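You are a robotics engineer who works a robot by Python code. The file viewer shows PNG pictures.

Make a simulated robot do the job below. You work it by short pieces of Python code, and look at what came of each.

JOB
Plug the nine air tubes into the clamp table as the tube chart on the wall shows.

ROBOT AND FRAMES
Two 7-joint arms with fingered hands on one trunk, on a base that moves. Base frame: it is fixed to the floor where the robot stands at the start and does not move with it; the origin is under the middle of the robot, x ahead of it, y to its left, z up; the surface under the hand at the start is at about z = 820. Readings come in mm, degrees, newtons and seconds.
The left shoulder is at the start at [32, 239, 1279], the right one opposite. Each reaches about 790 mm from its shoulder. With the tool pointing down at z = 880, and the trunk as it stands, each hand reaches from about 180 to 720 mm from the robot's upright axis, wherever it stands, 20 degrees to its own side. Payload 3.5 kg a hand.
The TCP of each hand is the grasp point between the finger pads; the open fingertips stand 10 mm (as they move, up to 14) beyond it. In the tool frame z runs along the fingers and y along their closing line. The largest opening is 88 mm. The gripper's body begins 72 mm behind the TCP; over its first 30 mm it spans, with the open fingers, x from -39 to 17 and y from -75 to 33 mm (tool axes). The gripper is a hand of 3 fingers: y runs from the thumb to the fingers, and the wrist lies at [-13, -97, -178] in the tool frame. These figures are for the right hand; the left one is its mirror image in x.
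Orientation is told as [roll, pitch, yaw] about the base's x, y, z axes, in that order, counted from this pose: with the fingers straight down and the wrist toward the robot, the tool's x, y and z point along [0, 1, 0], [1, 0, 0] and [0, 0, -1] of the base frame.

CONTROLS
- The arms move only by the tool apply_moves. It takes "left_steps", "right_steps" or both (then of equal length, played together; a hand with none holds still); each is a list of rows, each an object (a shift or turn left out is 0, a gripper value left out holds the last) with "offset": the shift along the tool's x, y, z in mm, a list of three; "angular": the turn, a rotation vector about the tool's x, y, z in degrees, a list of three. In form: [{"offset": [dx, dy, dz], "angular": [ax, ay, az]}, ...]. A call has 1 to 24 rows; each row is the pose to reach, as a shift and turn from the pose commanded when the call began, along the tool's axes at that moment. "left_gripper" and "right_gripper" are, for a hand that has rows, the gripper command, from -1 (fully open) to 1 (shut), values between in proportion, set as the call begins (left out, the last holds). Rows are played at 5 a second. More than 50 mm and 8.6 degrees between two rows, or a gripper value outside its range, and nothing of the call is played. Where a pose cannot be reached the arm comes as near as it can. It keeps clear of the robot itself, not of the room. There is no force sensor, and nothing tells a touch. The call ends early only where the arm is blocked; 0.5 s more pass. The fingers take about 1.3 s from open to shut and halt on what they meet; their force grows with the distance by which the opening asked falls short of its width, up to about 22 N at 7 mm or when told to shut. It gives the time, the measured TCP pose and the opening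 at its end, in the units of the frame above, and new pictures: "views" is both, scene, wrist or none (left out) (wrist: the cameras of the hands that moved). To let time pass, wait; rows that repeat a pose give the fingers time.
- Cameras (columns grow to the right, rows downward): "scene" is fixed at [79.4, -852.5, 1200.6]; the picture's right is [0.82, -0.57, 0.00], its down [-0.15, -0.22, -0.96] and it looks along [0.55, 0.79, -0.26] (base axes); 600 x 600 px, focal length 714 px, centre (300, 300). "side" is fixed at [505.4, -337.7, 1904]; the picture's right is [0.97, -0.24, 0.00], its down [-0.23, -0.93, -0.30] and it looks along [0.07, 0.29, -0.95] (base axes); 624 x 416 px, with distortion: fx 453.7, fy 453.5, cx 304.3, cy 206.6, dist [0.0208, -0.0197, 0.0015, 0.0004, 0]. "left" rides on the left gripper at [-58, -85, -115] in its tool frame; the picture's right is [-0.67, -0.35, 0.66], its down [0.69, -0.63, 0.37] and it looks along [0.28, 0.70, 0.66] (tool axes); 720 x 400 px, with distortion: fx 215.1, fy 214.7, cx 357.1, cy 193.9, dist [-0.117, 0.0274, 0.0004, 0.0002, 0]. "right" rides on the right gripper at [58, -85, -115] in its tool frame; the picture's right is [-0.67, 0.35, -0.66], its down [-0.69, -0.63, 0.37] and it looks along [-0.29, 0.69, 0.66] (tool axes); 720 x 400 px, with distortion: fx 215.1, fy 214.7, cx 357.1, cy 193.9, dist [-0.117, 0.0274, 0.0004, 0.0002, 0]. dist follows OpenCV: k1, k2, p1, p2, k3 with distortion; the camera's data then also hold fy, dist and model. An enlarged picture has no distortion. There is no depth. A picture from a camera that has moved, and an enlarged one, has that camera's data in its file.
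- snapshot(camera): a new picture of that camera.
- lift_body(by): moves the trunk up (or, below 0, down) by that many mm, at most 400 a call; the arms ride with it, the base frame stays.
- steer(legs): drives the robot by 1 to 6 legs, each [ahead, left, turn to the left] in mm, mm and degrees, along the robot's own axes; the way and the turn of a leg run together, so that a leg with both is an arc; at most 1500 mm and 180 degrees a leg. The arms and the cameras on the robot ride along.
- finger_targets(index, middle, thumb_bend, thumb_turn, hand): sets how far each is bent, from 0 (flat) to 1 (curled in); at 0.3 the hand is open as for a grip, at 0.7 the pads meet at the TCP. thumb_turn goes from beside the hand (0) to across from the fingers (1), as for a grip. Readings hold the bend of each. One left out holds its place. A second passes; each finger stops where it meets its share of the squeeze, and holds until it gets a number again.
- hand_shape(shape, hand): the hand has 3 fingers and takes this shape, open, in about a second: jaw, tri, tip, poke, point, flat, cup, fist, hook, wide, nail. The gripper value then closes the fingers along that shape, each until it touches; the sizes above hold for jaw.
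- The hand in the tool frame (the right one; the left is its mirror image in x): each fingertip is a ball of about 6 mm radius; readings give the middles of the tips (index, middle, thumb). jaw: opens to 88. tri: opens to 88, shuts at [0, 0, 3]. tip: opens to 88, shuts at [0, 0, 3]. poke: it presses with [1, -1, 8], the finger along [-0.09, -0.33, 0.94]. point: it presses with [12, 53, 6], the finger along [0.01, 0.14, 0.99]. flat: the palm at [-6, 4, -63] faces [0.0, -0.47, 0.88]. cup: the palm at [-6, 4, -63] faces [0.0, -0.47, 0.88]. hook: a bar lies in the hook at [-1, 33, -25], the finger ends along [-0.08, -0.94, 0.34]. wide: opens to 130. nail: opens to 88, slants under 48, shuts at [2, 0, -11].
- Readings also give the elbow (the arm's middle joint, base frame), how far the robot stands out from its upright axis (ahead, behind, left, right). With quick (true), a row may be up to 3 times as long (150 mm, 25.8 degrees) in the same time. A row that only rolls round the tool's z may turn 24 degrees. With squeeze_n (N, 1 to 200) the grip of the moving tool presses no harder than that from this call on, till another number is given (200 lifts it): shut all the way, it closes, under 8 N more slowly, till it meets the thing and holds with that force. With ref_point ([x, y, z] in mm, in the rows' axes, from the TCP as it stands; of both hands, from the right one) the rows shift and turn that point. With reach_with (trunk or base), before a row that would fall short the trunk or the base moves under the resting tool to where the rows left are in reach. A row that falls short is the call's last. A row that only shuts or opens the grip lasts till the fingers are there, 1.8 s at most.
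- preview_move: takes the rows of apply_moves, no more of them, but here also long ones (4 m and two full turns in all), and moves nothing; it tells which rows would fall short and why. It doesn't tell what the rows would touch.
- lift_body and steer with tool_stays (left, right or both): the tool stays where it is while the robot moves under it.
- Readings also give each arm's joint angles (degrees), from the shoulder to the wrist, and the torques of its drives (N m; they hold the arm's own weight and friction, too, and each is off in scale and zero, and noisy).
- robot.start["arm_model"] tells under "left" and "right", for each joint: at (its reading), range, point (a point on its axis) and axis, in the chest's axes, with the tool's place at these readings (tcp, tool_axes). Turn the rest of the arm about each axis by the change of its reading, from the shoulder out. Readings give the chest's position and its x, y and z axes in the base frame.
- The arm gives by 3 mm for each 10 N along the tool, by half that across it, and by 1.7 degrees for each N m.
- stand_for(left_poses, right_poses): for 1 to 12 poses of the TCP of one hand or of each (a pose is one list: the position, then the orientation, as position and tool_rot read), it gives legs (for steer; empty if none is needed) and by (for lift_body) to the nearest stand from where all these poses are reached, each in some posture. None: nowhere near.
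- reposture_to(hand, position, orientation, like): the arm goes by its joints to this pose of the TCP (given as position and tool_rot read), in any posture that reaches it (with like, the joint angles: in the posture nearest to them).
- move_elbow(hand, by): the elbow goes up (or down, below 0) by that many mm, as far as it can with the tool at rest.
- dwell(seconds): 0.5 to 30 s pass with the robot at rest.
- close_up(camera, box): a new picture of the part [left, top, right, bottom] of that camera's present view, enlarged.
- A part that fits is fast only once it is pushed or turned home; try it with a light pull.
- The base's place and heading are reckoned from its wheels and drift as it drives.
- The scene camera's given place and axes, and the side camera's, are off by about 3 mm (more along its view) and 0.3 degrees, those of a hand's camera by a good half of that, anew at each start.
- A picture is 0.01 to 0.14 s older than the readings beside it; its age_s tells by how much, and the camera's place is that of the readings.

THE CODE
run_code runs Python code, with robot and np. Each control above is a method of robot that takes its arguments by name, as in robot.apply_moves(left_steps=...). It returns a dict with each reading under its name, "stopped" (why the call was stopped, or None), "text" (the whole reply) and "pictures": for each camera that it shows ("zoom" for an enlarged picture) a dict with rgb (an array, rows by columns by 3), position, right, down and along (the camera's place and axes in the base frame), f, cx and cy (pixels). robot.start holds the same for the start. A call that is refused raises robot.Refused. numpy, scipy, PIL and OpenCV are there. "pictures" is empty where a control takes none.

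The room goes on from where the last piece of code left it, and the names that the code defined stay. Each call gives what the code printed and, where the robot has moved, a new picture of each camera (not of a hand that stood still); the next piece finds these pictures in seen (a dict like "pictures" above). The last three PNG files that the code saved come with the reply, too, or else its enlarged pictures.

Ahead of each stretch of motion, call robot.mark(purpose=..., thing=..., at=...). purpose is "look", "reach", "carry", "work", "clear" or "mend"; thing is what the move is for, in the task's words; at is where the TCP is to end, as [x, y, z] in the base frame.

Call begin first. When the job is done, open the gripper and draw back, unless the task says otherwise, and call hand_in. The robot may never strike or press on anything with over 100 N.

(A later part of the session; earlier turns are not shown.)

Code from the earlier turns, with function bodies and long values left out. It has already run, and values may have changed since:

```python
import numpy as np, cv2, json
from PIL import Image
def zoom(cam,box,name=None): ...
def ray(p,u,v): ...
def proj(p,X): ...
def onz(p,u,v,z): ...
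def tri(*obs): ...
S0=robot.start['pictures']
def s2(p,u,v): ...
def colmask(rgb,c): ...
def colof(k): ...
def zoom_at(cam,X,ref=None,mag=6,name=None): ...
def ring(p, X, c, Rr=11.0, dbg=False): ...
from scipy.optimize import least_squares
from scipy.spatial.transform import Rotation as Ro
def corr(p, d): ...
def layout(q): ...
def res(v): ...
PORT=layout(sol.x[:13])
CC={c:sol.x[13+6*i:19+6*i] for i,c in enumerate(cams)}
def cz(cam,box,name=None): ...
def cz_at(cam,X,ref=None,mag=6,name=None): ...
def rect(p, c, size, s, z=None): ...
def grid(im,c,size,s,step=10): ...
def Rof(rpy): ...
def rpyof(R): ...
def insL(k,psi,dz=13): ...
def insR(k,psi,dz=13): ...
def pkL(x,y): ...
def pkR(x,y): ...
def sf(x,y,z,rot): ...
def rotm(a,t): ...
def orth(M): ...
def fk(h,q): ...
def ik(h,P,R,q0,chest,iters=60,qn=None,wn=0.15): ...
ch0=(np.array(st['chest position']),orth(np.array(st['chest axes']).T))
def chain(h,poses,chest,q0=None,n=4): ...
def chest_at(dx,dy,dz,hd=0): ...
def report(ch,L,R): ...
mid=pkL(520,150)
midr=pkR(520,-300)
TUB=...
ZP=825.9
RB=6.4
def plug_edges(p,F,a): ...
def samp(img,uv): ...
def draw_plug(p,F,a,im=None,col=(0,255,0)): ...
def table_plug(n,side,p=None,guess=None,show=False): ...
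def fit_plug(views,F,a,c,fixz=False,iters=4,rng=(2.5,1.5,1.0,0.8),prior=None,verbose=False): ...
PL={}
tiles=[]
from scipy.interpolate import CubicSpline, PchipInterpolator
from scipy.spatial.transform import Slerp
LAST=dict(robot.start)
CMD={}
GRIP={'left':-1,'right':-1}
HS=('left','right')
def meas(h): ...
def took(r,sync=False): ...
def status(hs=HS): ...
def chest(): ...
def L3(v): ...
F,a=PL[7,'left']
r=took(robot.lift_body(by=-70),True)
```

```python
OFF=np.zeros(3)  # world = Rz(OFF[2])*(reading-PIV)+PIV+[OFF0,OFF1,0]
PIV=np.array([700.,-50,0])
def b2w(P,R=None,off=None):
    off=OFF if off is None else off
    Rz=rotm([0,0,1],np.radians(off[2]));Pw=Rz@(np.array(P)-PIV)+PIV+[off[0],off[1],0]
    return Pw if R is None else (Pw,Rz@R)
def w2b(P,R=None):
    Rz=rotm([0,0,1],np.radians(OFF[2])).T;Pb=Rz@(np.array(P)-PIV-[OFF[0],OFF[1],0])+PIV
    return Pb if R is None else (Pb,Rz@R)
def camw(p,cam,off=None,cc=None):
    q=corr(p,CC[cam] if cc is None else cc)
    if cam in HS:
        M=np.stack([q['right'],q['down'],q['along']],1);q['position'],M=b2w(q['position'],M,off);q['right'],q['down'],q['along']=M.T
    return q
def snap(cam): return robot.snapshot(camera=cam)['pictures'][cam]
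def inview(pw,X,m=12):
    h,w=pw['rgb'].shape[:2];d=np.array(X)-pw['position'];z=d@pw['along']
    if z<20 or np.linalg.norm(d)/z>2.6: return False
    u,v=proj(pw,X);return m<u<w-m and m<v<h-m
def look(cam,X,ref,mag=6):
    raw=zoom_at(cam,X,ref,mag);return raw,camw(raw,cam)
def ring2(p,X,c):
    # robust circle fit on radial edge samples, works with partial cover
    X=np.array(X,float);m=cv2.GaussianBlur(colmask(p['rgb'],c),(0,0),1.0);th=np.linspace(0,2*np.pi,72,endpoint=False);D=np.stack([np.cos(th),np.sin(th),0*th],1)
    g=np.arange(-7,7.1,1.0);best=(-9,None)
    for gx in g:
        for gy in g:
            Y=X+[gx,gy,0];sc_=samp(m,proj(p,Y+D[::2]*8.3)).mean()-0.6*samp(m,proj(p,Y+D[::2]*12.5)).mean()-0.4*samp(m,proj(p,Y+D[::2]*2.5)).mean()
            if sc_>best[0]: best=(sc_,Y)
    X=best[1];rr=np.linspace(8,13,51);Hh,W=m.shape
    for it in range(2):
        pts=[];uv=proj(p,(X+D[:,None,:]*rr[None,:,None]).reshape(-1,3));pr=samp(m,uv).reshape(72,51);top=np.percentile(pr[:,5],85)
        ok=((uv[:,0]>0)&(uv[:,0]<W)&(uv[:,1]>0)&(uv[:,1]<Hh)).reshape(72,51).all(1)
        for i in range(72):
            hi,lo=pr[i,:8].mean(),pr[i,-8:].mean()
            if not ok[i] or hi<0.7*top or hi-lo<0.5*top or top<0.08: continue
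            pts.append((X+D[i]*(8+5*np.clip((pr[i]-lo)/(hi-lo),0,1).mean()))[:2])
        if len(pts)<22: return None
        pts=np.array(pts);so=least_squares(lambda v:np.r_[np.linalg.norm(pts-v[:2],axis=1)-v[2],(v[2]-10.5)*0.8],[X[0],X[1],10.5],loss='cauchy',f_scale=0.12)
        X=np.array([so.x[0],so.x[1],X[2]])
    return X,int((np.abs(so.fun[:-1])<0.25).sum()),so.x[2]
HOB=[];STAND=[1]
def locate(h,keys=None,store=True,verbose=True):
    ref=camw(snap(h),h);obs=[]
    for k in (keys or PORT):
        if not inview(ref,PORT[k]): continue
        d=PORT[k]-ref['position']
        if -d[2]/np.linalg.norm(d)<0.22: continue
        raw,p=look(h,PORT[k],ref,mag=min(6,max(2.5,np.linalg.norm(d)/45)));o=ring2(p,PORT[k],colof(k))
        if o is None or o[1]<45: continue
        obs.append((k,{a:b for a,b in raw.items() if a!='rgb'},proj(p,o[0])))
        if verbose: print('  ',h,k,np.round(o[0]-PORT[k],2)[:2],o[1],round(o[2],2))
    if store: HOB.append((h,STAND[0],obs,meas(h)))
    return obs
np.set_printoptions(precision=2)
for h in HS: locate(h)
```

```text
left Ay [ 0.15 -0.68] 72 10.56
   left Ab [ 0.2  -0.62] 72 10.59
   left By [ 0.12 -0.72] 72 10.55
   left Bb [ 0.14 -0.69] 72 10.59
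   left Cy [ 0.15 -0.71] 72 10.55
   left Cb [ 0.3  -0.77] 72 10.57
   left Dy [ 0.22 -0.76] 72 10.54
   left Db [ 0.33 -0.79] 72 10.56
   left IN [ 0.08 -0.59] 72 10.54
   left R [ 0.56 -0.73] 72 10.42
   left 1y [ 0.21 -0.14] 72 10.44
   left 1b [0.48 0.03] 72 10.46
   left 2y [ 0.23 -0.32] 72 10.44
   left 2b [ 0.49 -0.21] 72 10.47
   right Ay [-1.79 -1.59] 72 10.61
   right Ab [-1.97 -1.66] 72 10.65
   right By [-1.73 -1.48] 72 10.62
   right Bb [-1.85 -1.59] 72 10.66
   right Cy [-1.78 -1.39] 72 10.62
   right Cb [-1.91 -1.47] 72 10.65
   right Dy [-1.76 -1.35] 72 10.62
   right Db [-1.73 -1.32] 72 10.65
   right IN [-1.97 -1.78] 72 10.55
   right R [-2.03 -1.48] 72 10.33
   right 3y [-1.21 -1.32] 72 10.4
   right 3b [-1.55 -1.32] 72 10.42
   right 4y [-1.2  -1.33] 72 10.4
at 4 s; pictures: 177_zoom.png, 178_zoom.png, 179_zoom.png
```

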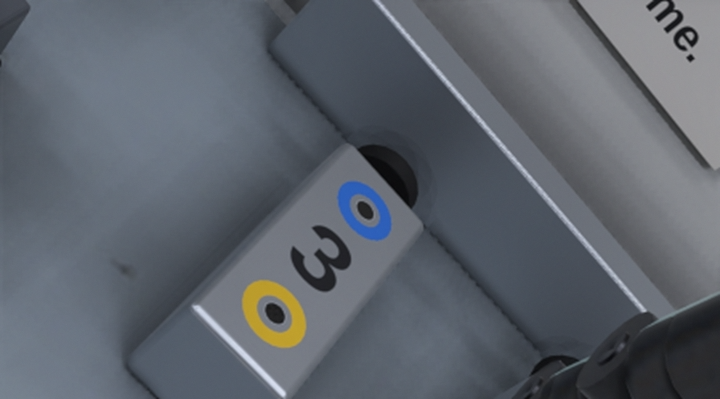

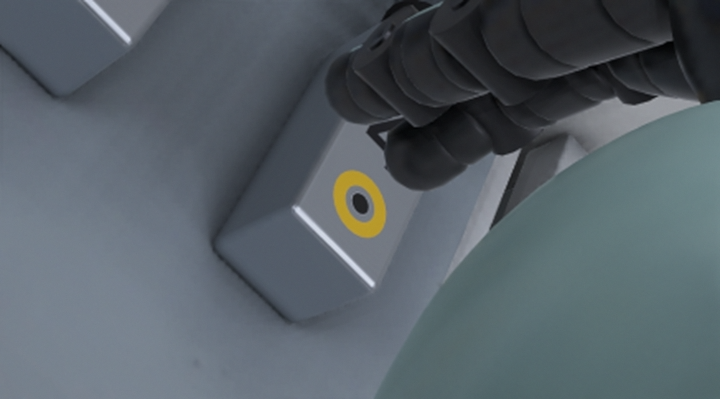

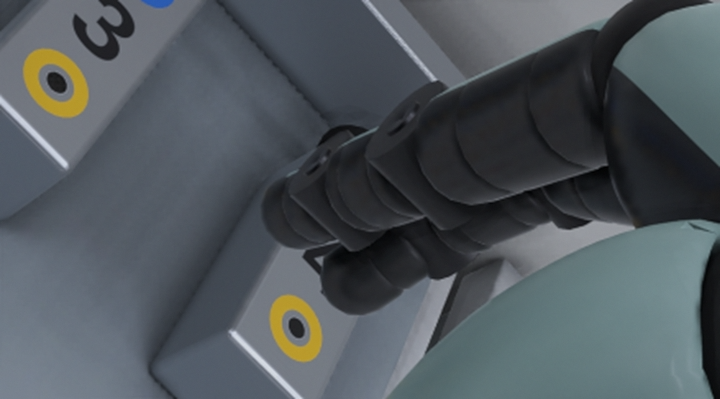

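```python
OFF[:]=[0.8,1.0,0]
def dense(start,wps,N=200):
    Ps=np.array([start[0]]+[w[0] for w in wps]);Rs=[start[1]]+[w[1] for w in wps]
    seg=[max(np.linalg.norm(Ps[i+1]-Ps[i]),np.degrees(np.linalg.norm(Ro.from_matrix(Rs[i+1]@Rs[i].T).as_rotvec()))*5.6,1e-3) for i in range(len(wps))]
    s=np.r_[0,np.cumsum(seg)];u=np.linspace(0,s[-1],N)
    P=PchipInterpolator(s,Ps,axis=0)(u) if len(wps)>1 else Ps[0]+(Ps[1]-Ps[0])*(u/s[-1])[:,None]
    Rr=Slerp(s,Ro.from_matrix(np.array(Rs)))(np.clip(u,0,s[-1]))
    d=np.maximum(np.linalg.norm(np.diff(P,axis=0),axis=1),np.degrees((Rr[1:]*Rr[:-1].inv()).magnitude())*5.6)
    return P,Rr,np.r_[0,np.cumsum(d+1e-9)]
def timing(n):
    w=np.ones(n)
    if n>=3: w[0]=0.55;w[-1]=0.4
    if n>=6: w[-2]=0.75
    return np.cumsum(w)/w.sum()
def plan(paths,step=42,n=None,world=True):
    D={h:dense(CMD[h],[w2b(*w) if world else w for w in wps]) for h,wps in paths.items() if wps}
    Lm=max(d[2][-1] for d in D.values())
    if n is None:
        n=1
        while np.diff(np.r_[0,timing(n)]).max()*Lm>step: n+=1
    out={}
    for h,(P,Rr,s) in D.items():
        f=np.clip(timing(n)*s[-1],0,s[-1]);Rm=Slerp(s,Rr)(f).as_matrix()
        out[h]=[(np.array([np.interp(x,s,P[:,j]) for j in range(3)]),Rm[i]) for i,x in enumerate(f)]
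    return out
def rows_of(h,poses,base=None):
    P0_,R0_=base or CMD[h]
    return [{'offset':[float(x) for x in R0_.T@(P-P0_)],'angular':[float(x) for x in np.degrees(Ro.from_matrix(R0_.T@R).as_rotvec())]} for P,R in poses]
def play(pl,grip=None,**kw):
    n=len(next(iter(pl.values())))
    for i0 in range(0,n,24):
        args={h+'_steps':rows_of(h,ps[i0:i0+24]) for h,ps in pl.items()}
        if grip and i0==0:
            for h,g in grip.items(): args[h+'_gripper']=float(g);GRIP[h]=g
        r=took(robot.apply_moves(**args,**kw))
        for h,ps in pl.items(): CMD[h]=ps[i0:i0+24][-1]
        if r['stopped']:
            print('STOPPED',r['text'])
            for h in pl: CMD[h]=meas(h)
            raise RuntimeError('stopped')
    return r
def prev(pl):
    n=len(next(iter(pl.values())));idx=list(range(n)) if n<=24 else [int(round(x)) for x in np.linspace(0,n-1,24)]
    r=robot.preview_move(**{h+'_steps':rows_of(h,[ps[i] for i in idx]) for h,ps in pl.items()});print(n,'rows;',r['text']);return r
def go(paths,grip=None,step=42,n=None,world=True,**kw):
    return play(plan(paths,step,n,world),grip,**kw)
AL=20;SG=19.0
def pick_pose(n,h,dz=0,al=None,ztcp=None):
    al=AL if al is None else al
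    F,a=PL[n,h];sg=1 if h=='left' else -1
    yaw=np.degrees(np.arctan(-a[0]/a[1]));P=F+a*SG;P=np.array([P[0],P[1],(ZT if ztcp is None else ztcp)+dz])
    return P,Rof([sg*al,0,yaw])
ZT=831
pl=plan({h:[pick_pose(7,h,22)] for h in HS})
r=prev(pl)
```

```text
7 rows; every row is in reach
left fingertips at the last pose, as now bent (base frame): [[608.0, 120.0, 851.0], [609.0, 133.0, 855.0], [509.0, 125.0, 854.0]]
right fingertips at the last pose, as now bent (base frame): [[604.0, -338.0, 850.0], [605.0, -351.0, 853.0], [505.0, -341.0, 852.0]]
at 4 s; pictures: scene, side
```

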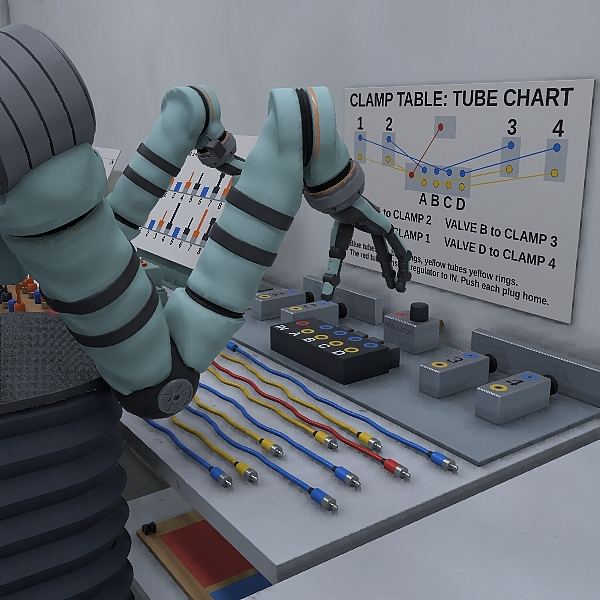

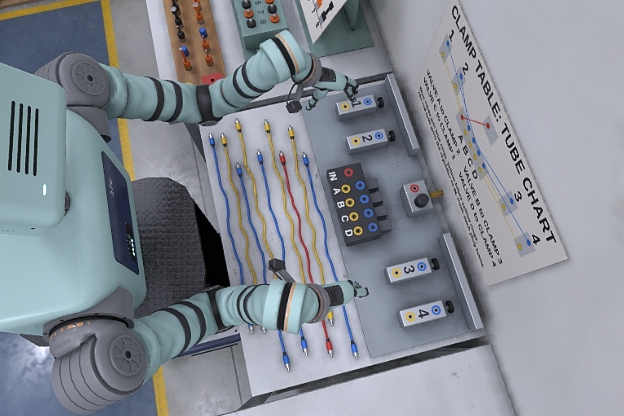

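```python
r=play(pl,grip={'left':0.45,'right':0.45});status()
for h in HS: print(h,LAST[h+'_fingertips'],LAST[h+'_bend'])
def tcpw(h): return b2w(*meas(h))
def tipsw(h):
    P,R=tcpw(h);return P+np.array(LAST[h+'_fingertips'])@R.T
def circ(im,p,X,r,col=(0,255,0)):
    u,v=proj(p,X);rp=r*p['f']/np.linalg.norm(X-p['position'])
    if abs(u)<5000 and abs(v)<5000: cv2.circle(im,(int(u*16-8),int(v*16-8)),int(rp*16),col,1,cv2.LINE_AA,4)
def sheet(ims,name='a',H=420,per=3):
    ims=[cv2.resize(i,(int(i.shape[1]*H/i.shape[0]),H),interpolation=cv2.INTER_AREA if i.shape[0]>H else cv2.INTER_CUBIC) for i in ims]
    rws=[np.hstack(ims[i:i+per]) for i in range(0,len(ims),per)];W=max(r.shape[1] for r in rws)
    Image.fromarray(np.vstack([np.pad(r,((0,0),(0,W-r.shape[1]),(0,0))) for r in rws])).save(name+'.png')
def refof(cam): return camw(snap(cam),cam) if cam in HS else camw(S0[cam],cam)
for h,nm in(('left','a'),('right','b')):
    ims=[]
    for cam in('scene','side',h,'left' if h=='right' else 'right'):
        ref=refof(cam);X=tcpw(h)[0]+[0,0,-5]
        if not inview(ref,X): continue
        raw,p=look(cam,X,ref,mag=6 if cam!=h else 4);im=draw_plug(p,*PL[7,h])
        for t in tipsw(h): circ(im,p,t,6,(255,0,255))
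        ims.append(im)
    sheet(ims,nm,H=480,per=2)
```

```text
t 6.7 stopped None base [160.8, -53.7, -0.3] chest [157.8, -52.0, 1204.6]
  left [559.2, 122.7, 855.3] [20.0, -0.1, -0.3] open 22.6 q [15.5, 20.6, -35.2, 122.6, 28.9, -124.8, 74.1] elbow [281.1, 274.2, 921.6] cmd [559.92 124.46 853.  ] [20.   -0.   -0.36]
  right [554.4, -341.2, 854.4] [-19.7, 0.1, -0.2] open 25.4 q [3.5, 28.4, -15.8, 127.3, 30.6, -108.2, 53.8] elbow [225.5, -429.9, 931.8] cmd [ 557.06 -341.14  853.  ] [-20.     0.    -0.22]
left [[-5.6, 18.1, 3.8], [9.5, 18.2, 2.4], [0.5, -19.4, 2.5]] [0.59, 0.59, 0.6, 1.0]
right [[4.8, 17.5, 3.4], [-9.3, 17.9, 3.6], [-0.3, -18.4, 2.7]] [0.59, 0.59, 0.59, 1.0]
at 7 s; pictures: scene, right, left, side, a.png, b.png
```

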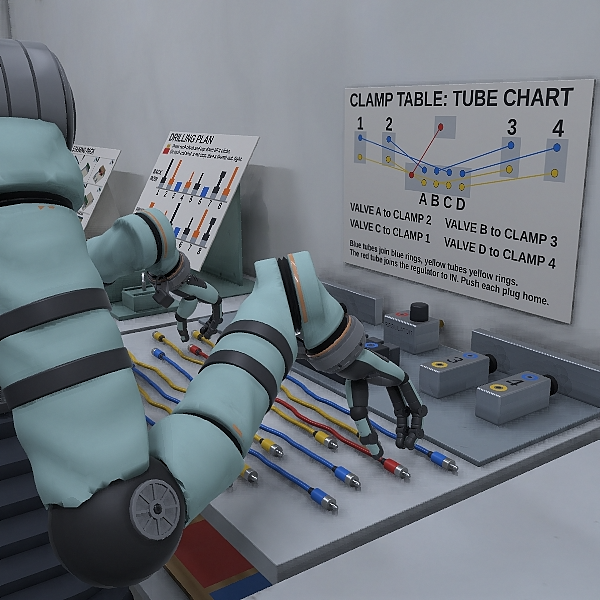

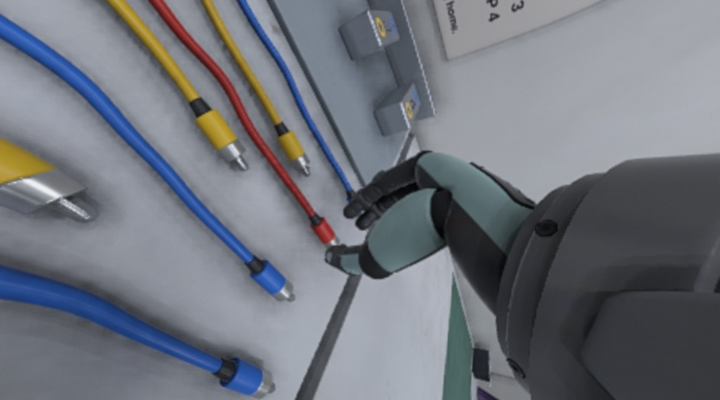

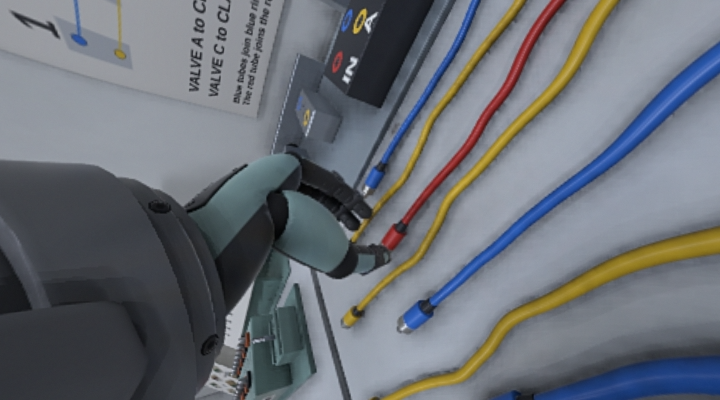

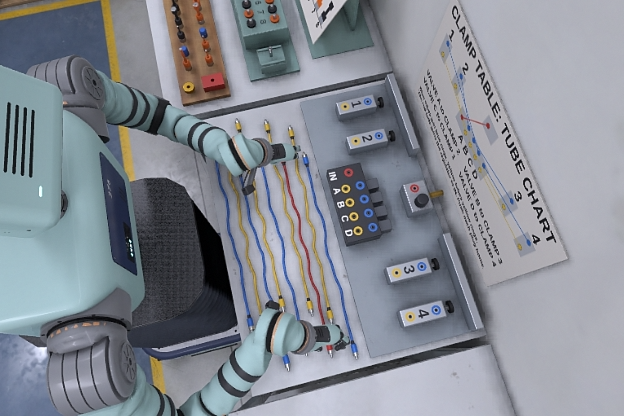

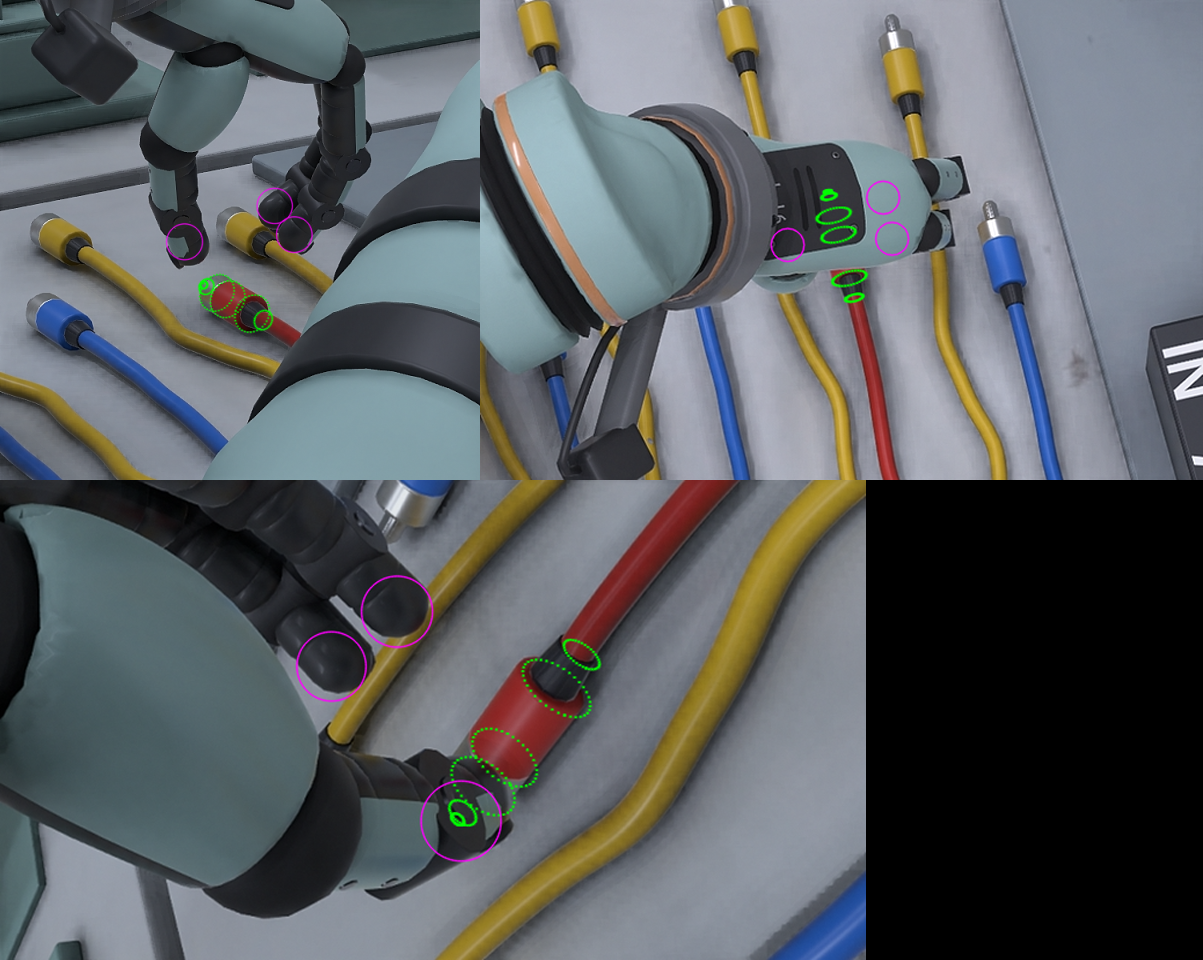

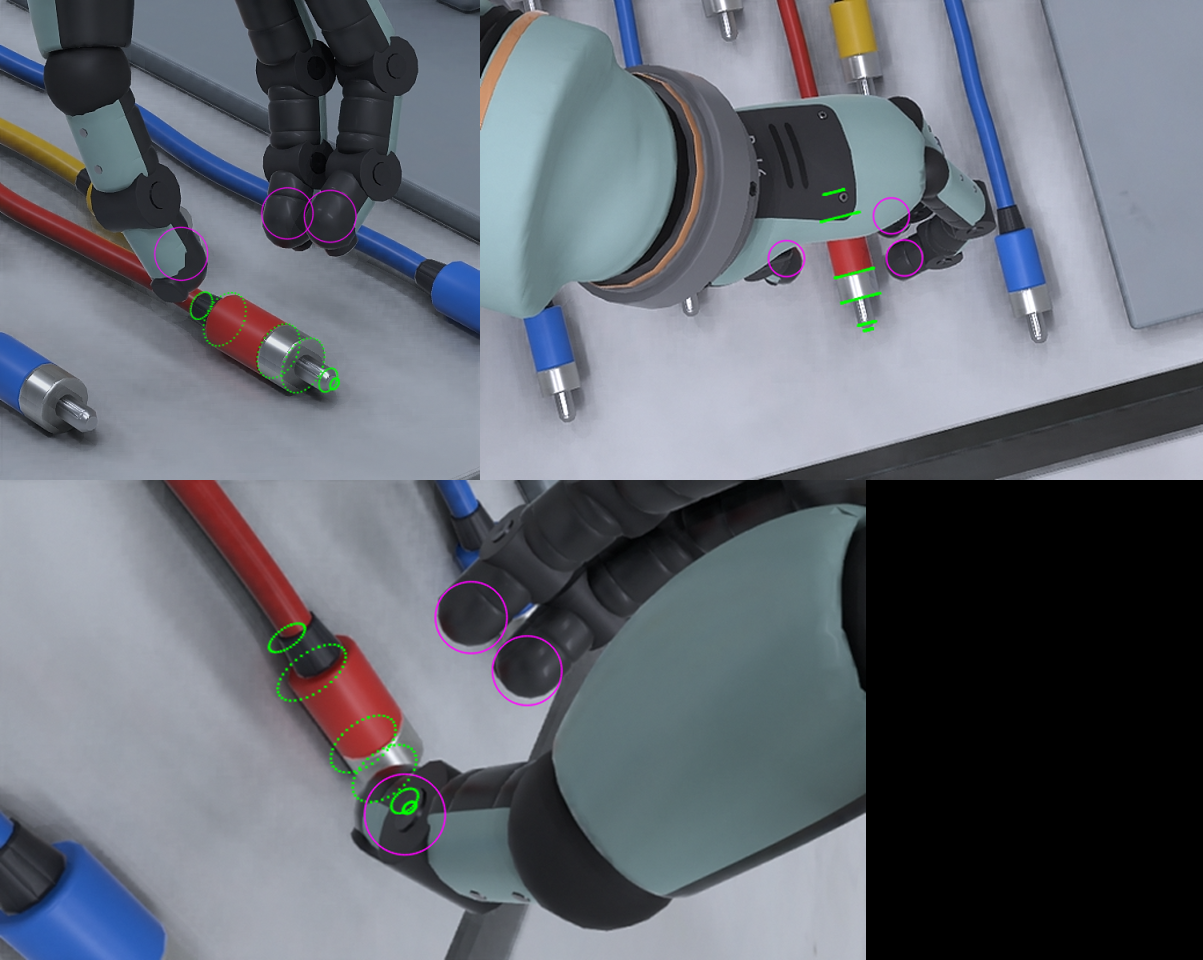

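```python
h='right';P,R=tcpw(h)
raw,p1=look('scene',P+[0,0,-3],refof('scene'),mag=7)
raw,p2=look('right',P+[0,0,-3],refof('right'),mag=6)
raw,p3=look('scene',tcpw('left')[0]+[0,0,-3],refof('scene'),mag=10)
def gam(im,g=0.55): return (255*(im/255.)**g).astype(np.uint8)
Image.fromarray(cv2.resize(gam(p1['rgb']),None,fx=2,fy=2,interpolation=cv2.INTER_CUBIC)).save('a.png')
Image.fromarray(cv2.resize(gam(p2['rgb']),None,fx=2,fy=2,interpolation=cv2.INTER_CUBIC)).save('b.png')
Image.fromarray(cv2.resize(gam(p3['rgb']),None,fx=1.5,fy=1.5,interpolation=cv2.INTER_CUBIC)).save('c.png')
print(proj(p1,tipsw('right'))*2,proj(p2,tipsw('right'))*2,proj(p3,tipsw('left'))*1.5)
```

```text
[[737.68 545.61]
 [862.25 554.  ]
 [427.86 663.56]] [[783.08 152.09]
 [925.08 286.97]
 [615.22 651.82]] [[621.35 451.19]
 [560.06 361.69]
 [278.46 473.88]]
at 7 s; pictures: a.png, b.png, c.png
```

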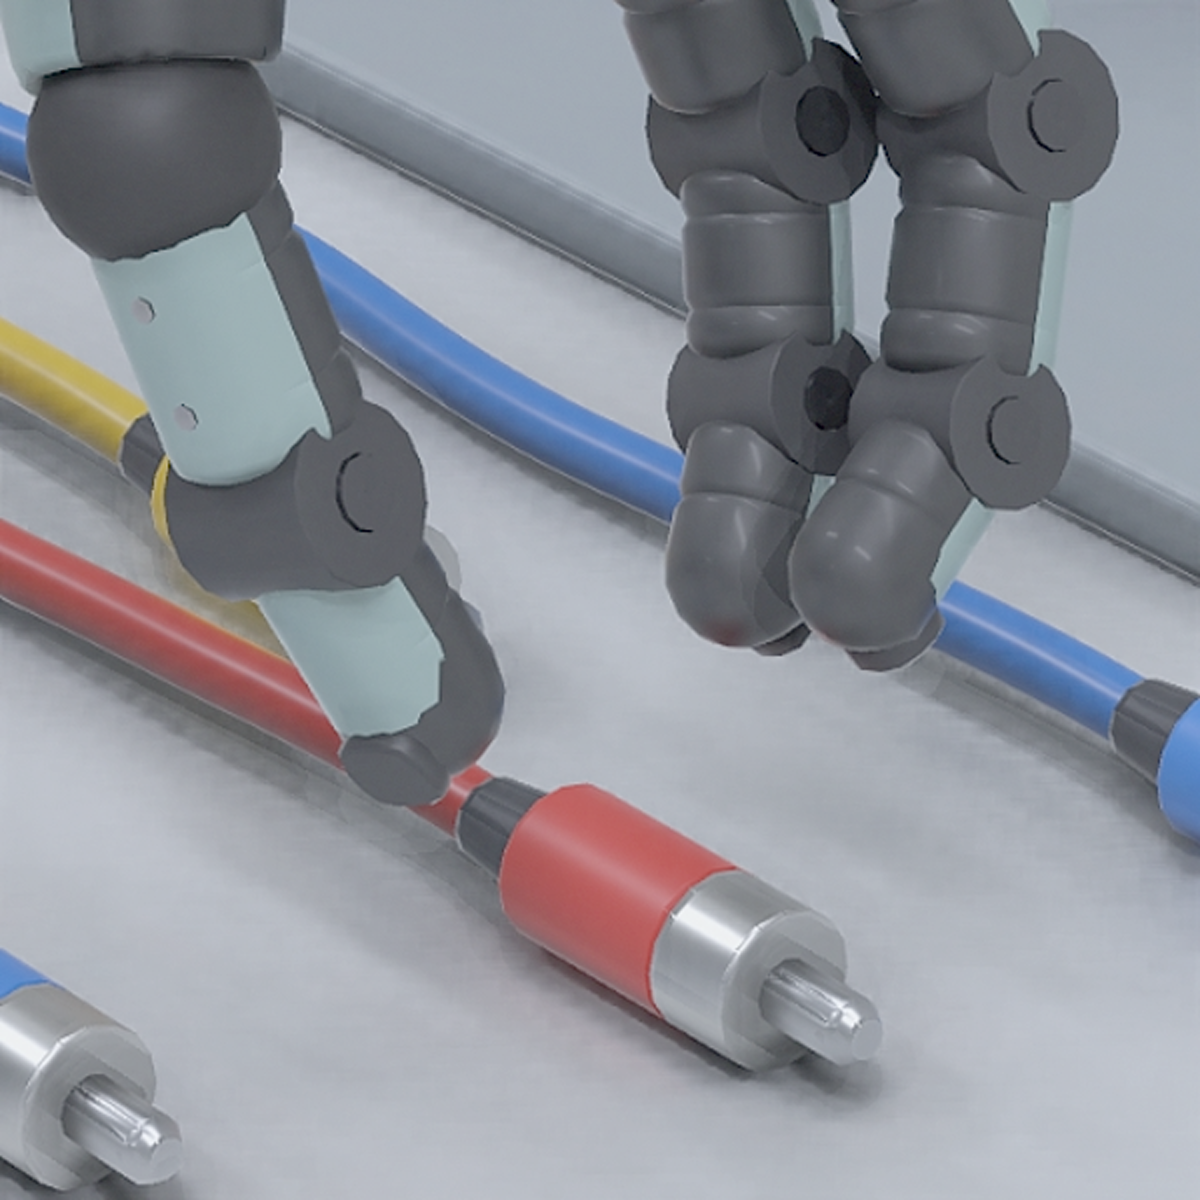

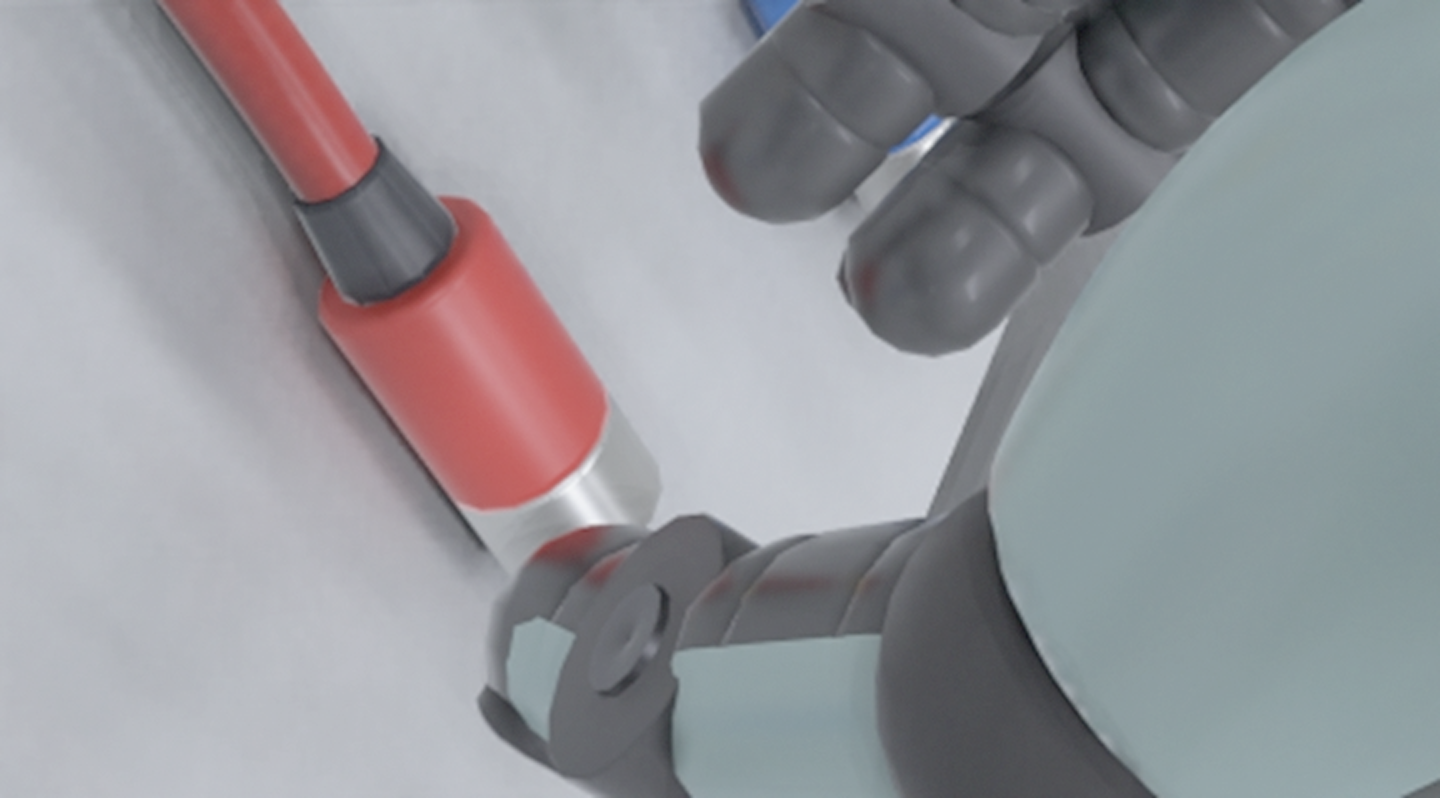

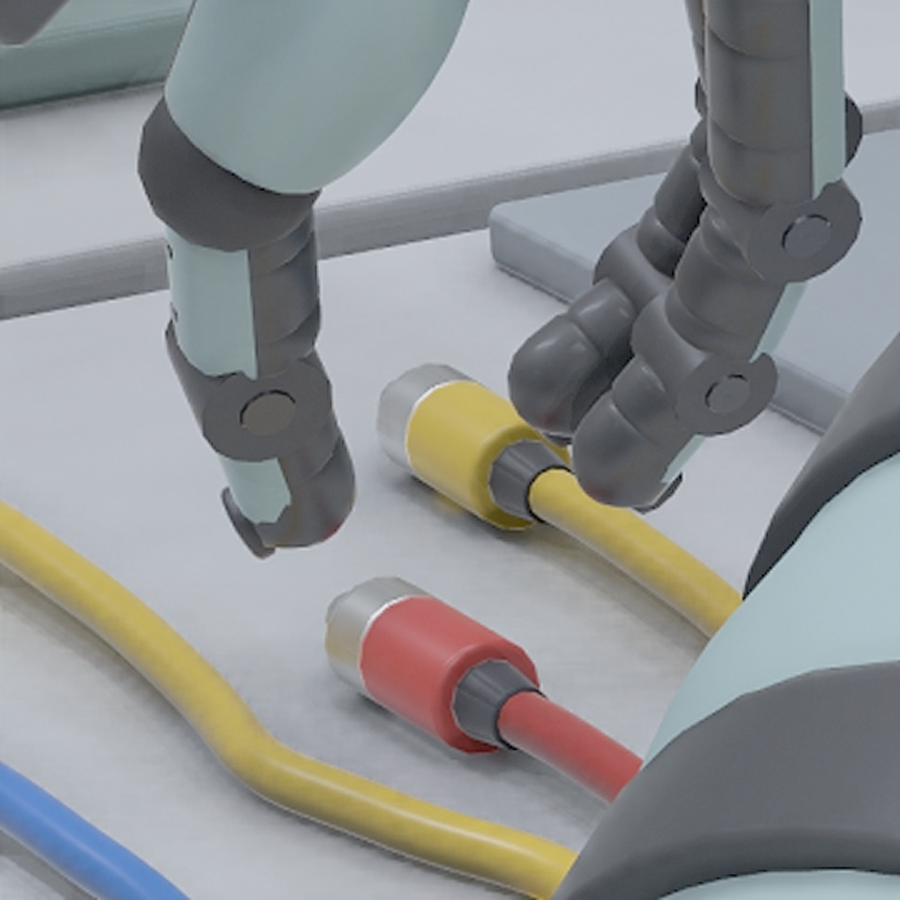

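```python
AL=12;ZT=831.5;SG=18.5
def resync(hs=HS):
    for h in hs: CMD[h]=meas(h)
resync()
tg={h:pick_pose(7,h) for h in HS}
tg['left']=(tg['left'][0]+[1.5,0,0],tg['left'][1]);tg['right']=(tg['right'][0]+[0.7,0,0],tg['right'][1])
go({h:[(tg[h][0]+[0,0,10],tg[h][1]),tg[h]] for h in HS},n=4);status()
for h in HS: print(h,tipsw(h),LAST[h+'_joint torques'])
def show_hands(hs=HS,cams_=('scene',),plug=None,name='a',mag=7,dz=-3):
    ims=[]
    for h in hs:
        for cam in cams_+(h,):
            ref=refof(cam);X=tcpw(h)[0]+[0,0,dz]
            if not inview(ref,X): continue
            raw,p=look(cam,X,ref,mag=mag if cam!=h else 5);im=gam(p['rgb'],0.7)
            if plug: draw_plug(p,*plug[h],im=im)
            ims.append(im)
    sheet(ims,name,H=520,per=len(cams_)+1)
show_hands()
```

```text
t 7.9 stopped None base [160.8, -53.7, -0.3] chest [157.3, -51.7, 1204.5]
  left [560.9, 126.9, 832.3] [12.2, 0.2, -0.2] open 22.6 q [13.9, 25.9, -34.3, 121.5, 30.7, -112.2, 74.4] elbow [271.6, 302.1, 931.6] cmd [561.42 124.96 831.5 ] [12.    0.   -0.36]
  right [557.7, -340.4, 831.3] [-12.2, 0.1, -0.3] open 25.8 q [1.6, 31.2, -14.1, 123.8, 33.6, -97.1, 53.0] elbow [212.4, -440.9, 940.3] cmd [ 557.76 -341.64  831.5 ] [-12.     0.    -0.22]
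left [[579.77 123.17 827.34]
 [579.93 137.63 831.9 ]
 [542.3  128.98 830.03]] [6.39, 1.6, 3.01, 3.8, -0.22, -0.01, 0.02]
right [[ 576.01 -335.52  826.93]
 [ 576.35 -349.34  829.72]
 [ 540.09 -340.17  828.76]] [2.89, 3.52, 0.73, 2.85, 0.16, 0.24, 0.04]
at 8 s; pictures: scene, right, left, side, a.png
```

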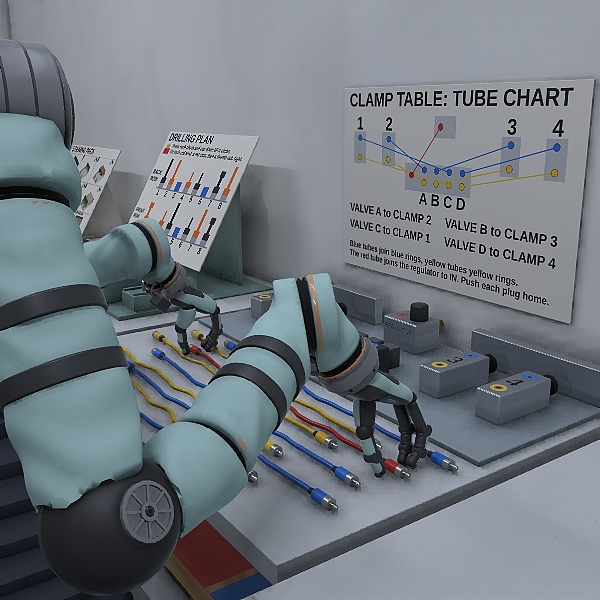

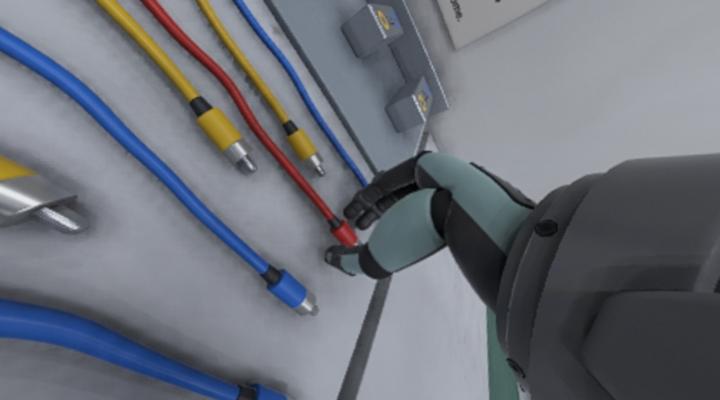

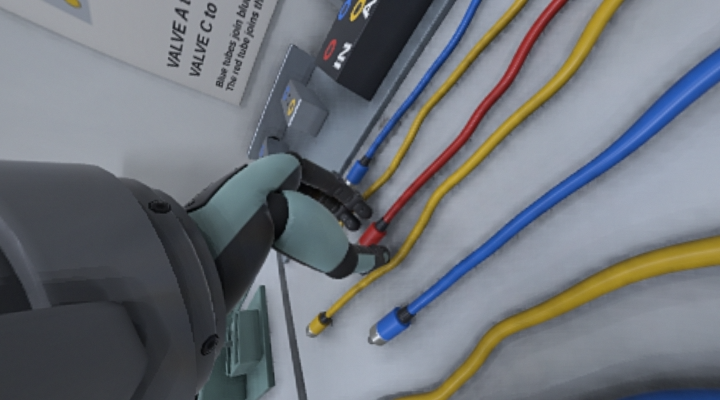

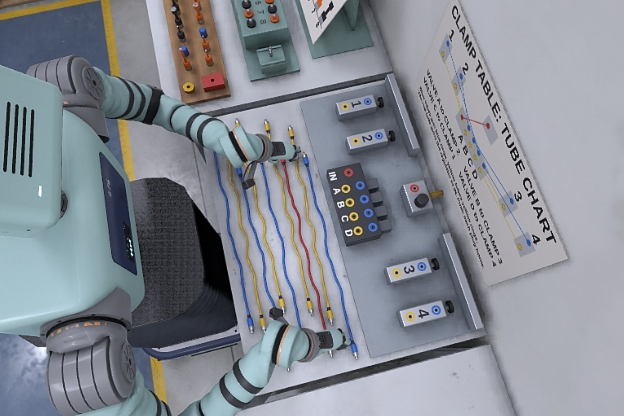

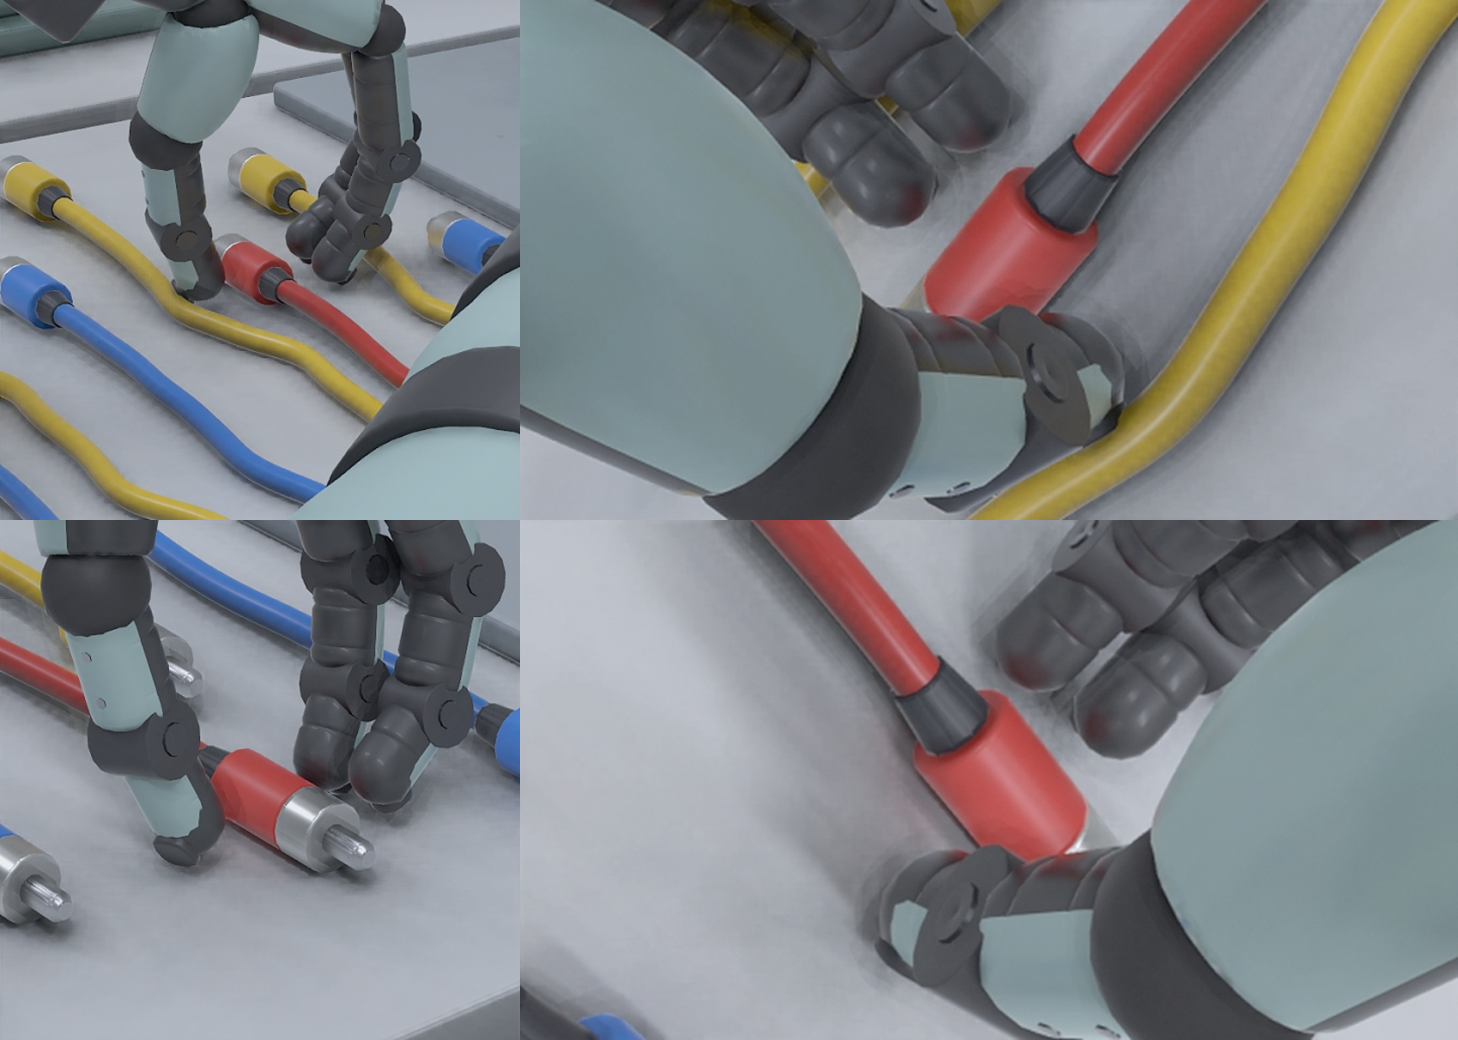

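```python
def camtool(p,h):
    # camera p (world) -> tool frame
    P,R=tcpw(h);q=dict(p);q['position']=R.T@(p['position']-P)
    for k in('right','down','along'): q[k]=R.T@p[k]
    return q
ims=[]
for h in HS:
    P,R=tcpw(h);F,a=PL[7,h]
    raw,p=look(h,F+a*15,refof(h),6);raw,ps=look('scene',F+a*15,refof('scene'),6)
    F1,a1=fit_plug([p],F,a,'r',fixz=True,verbose=True)
    F2,a2=fit_plug([ps],F,a,'r',fixz=True,verbose=True)
    print(h,'own',F1-F,a1,'scene',F2-F,a2)
    print('  tips along axis / height',[(round((t-F1)@a1,1),round(t[2]-ZP,1)) for t in tipsw(h)])
    ims+=[draw_plug(p,F1,a1),draw_plug(ps,F2,a2)]
    locate(h)
sheet(ims,per=2)
```

```text
n [21] med res mm 0.03
n [29] med res mm 0.14
left own [ 0.19 -0.14 -0.  ] [-0. -1. -0.] scene [ 0.05 -0.28 -0.  ] [-0.01 -1.   -0.  ]
  tips along axis / height [(np.float64(21.1), np.float64(1.4)), (np.float64(6.7), np.float64(6.0)), (np.float64(15.4), np.float64(4.1))]
   left IN [ 1.03 -0.06] 72 10.66
   left 2y [1.69 0.38] 72 10.6
n [26] med res mm 0.07
n [28] med res mm 0.12
right own [ 2.61 -0.51  0.  ] [0.01 1.   0.  ] scene [-0.02 -0.16  0.  ] [-0.  1. -0.]
  tips along axis / height [(np.float64(24.3), np.float64(1.0)), (np.float64(10.5), np.float64(3.8)), (np.float64(19.2), np.float64(2.9))]
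   right 3y [7.61 1.32] 72 10.67
   right 4y [ 7.68 -0.95] 72 10.67
at 8 s; pictures: a.png
```

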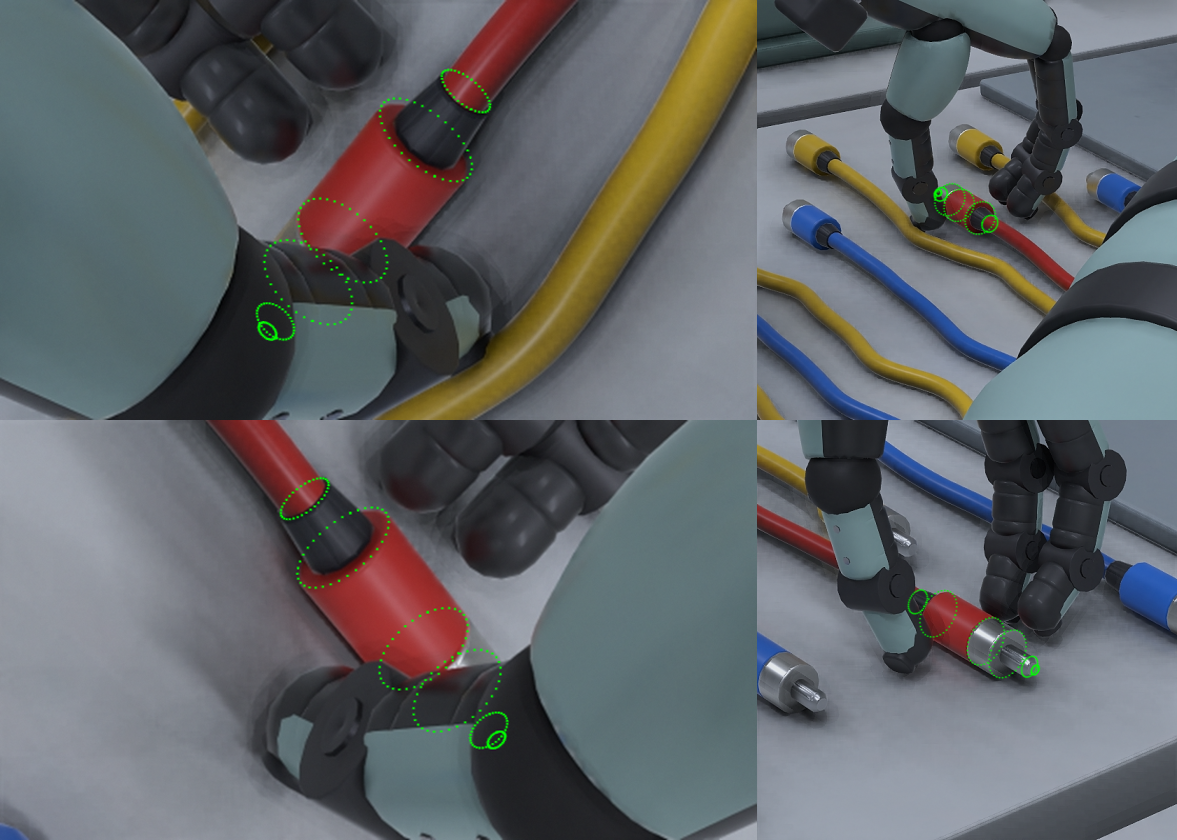

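```python
def rel(h,d): 
    Rz=rotm([0,0,1],np.radians(OFF[2])).T
    return (CMD[h][0]+Rz@np.array(d,float),CMD[h][1])
a_,b_=rel('left',[0,-1.8,0]),rel('right',[0,-0.5,0.3])
play({'left':[a_]*3,'right':[b_]*3},grip={'left':1,'right':1});status()
for h in HS: print(h,LAST[h+'_fingertips'],LAST[h+'_bend'])
show_hands()
```

```text
t 9.0 stopped None base [160.8, -53.7, -0.3] chest [157.6, -51.6, 1204.5]
  left [561.7, 124.3, 831.1] [12.2, 0.2, -0.2] open 7.1 q [14.1, 25.6, -34.5, 121.3, 30.5, -112.3, 74.5] elbow [271.8, 300.4, 929.4] cmd [561.42 123.16 831.5 ] [12.    0.   -0.36]
  right [559.2, -342.3, 832.5] [-12.2, 0.0, -0.3] open 6.4 q [1.7, 31.3, -14.0, 123.9, 33.8, -97.1, 53.0] elbow [211.8, -442.7, 940.5] cmd [ 557.76 -342.14  831.8 ] [-12.     0.    -0.22]
left [[-5.6, 10.5, 3.1], [8.7, 10.8, 2.6], [-0.2, -10.3, 3.5]] [0.66, 0.66, 0.67, 1.0]
right [[5.2, 10.8, 4.2], [-9.8, 10.2, 3.3], [-0.2, -12.2, 2.8]] [0.64, 0.66, 0.67, 1.0]
at 9 s; pictures: scene, right, left, side, a.png
```

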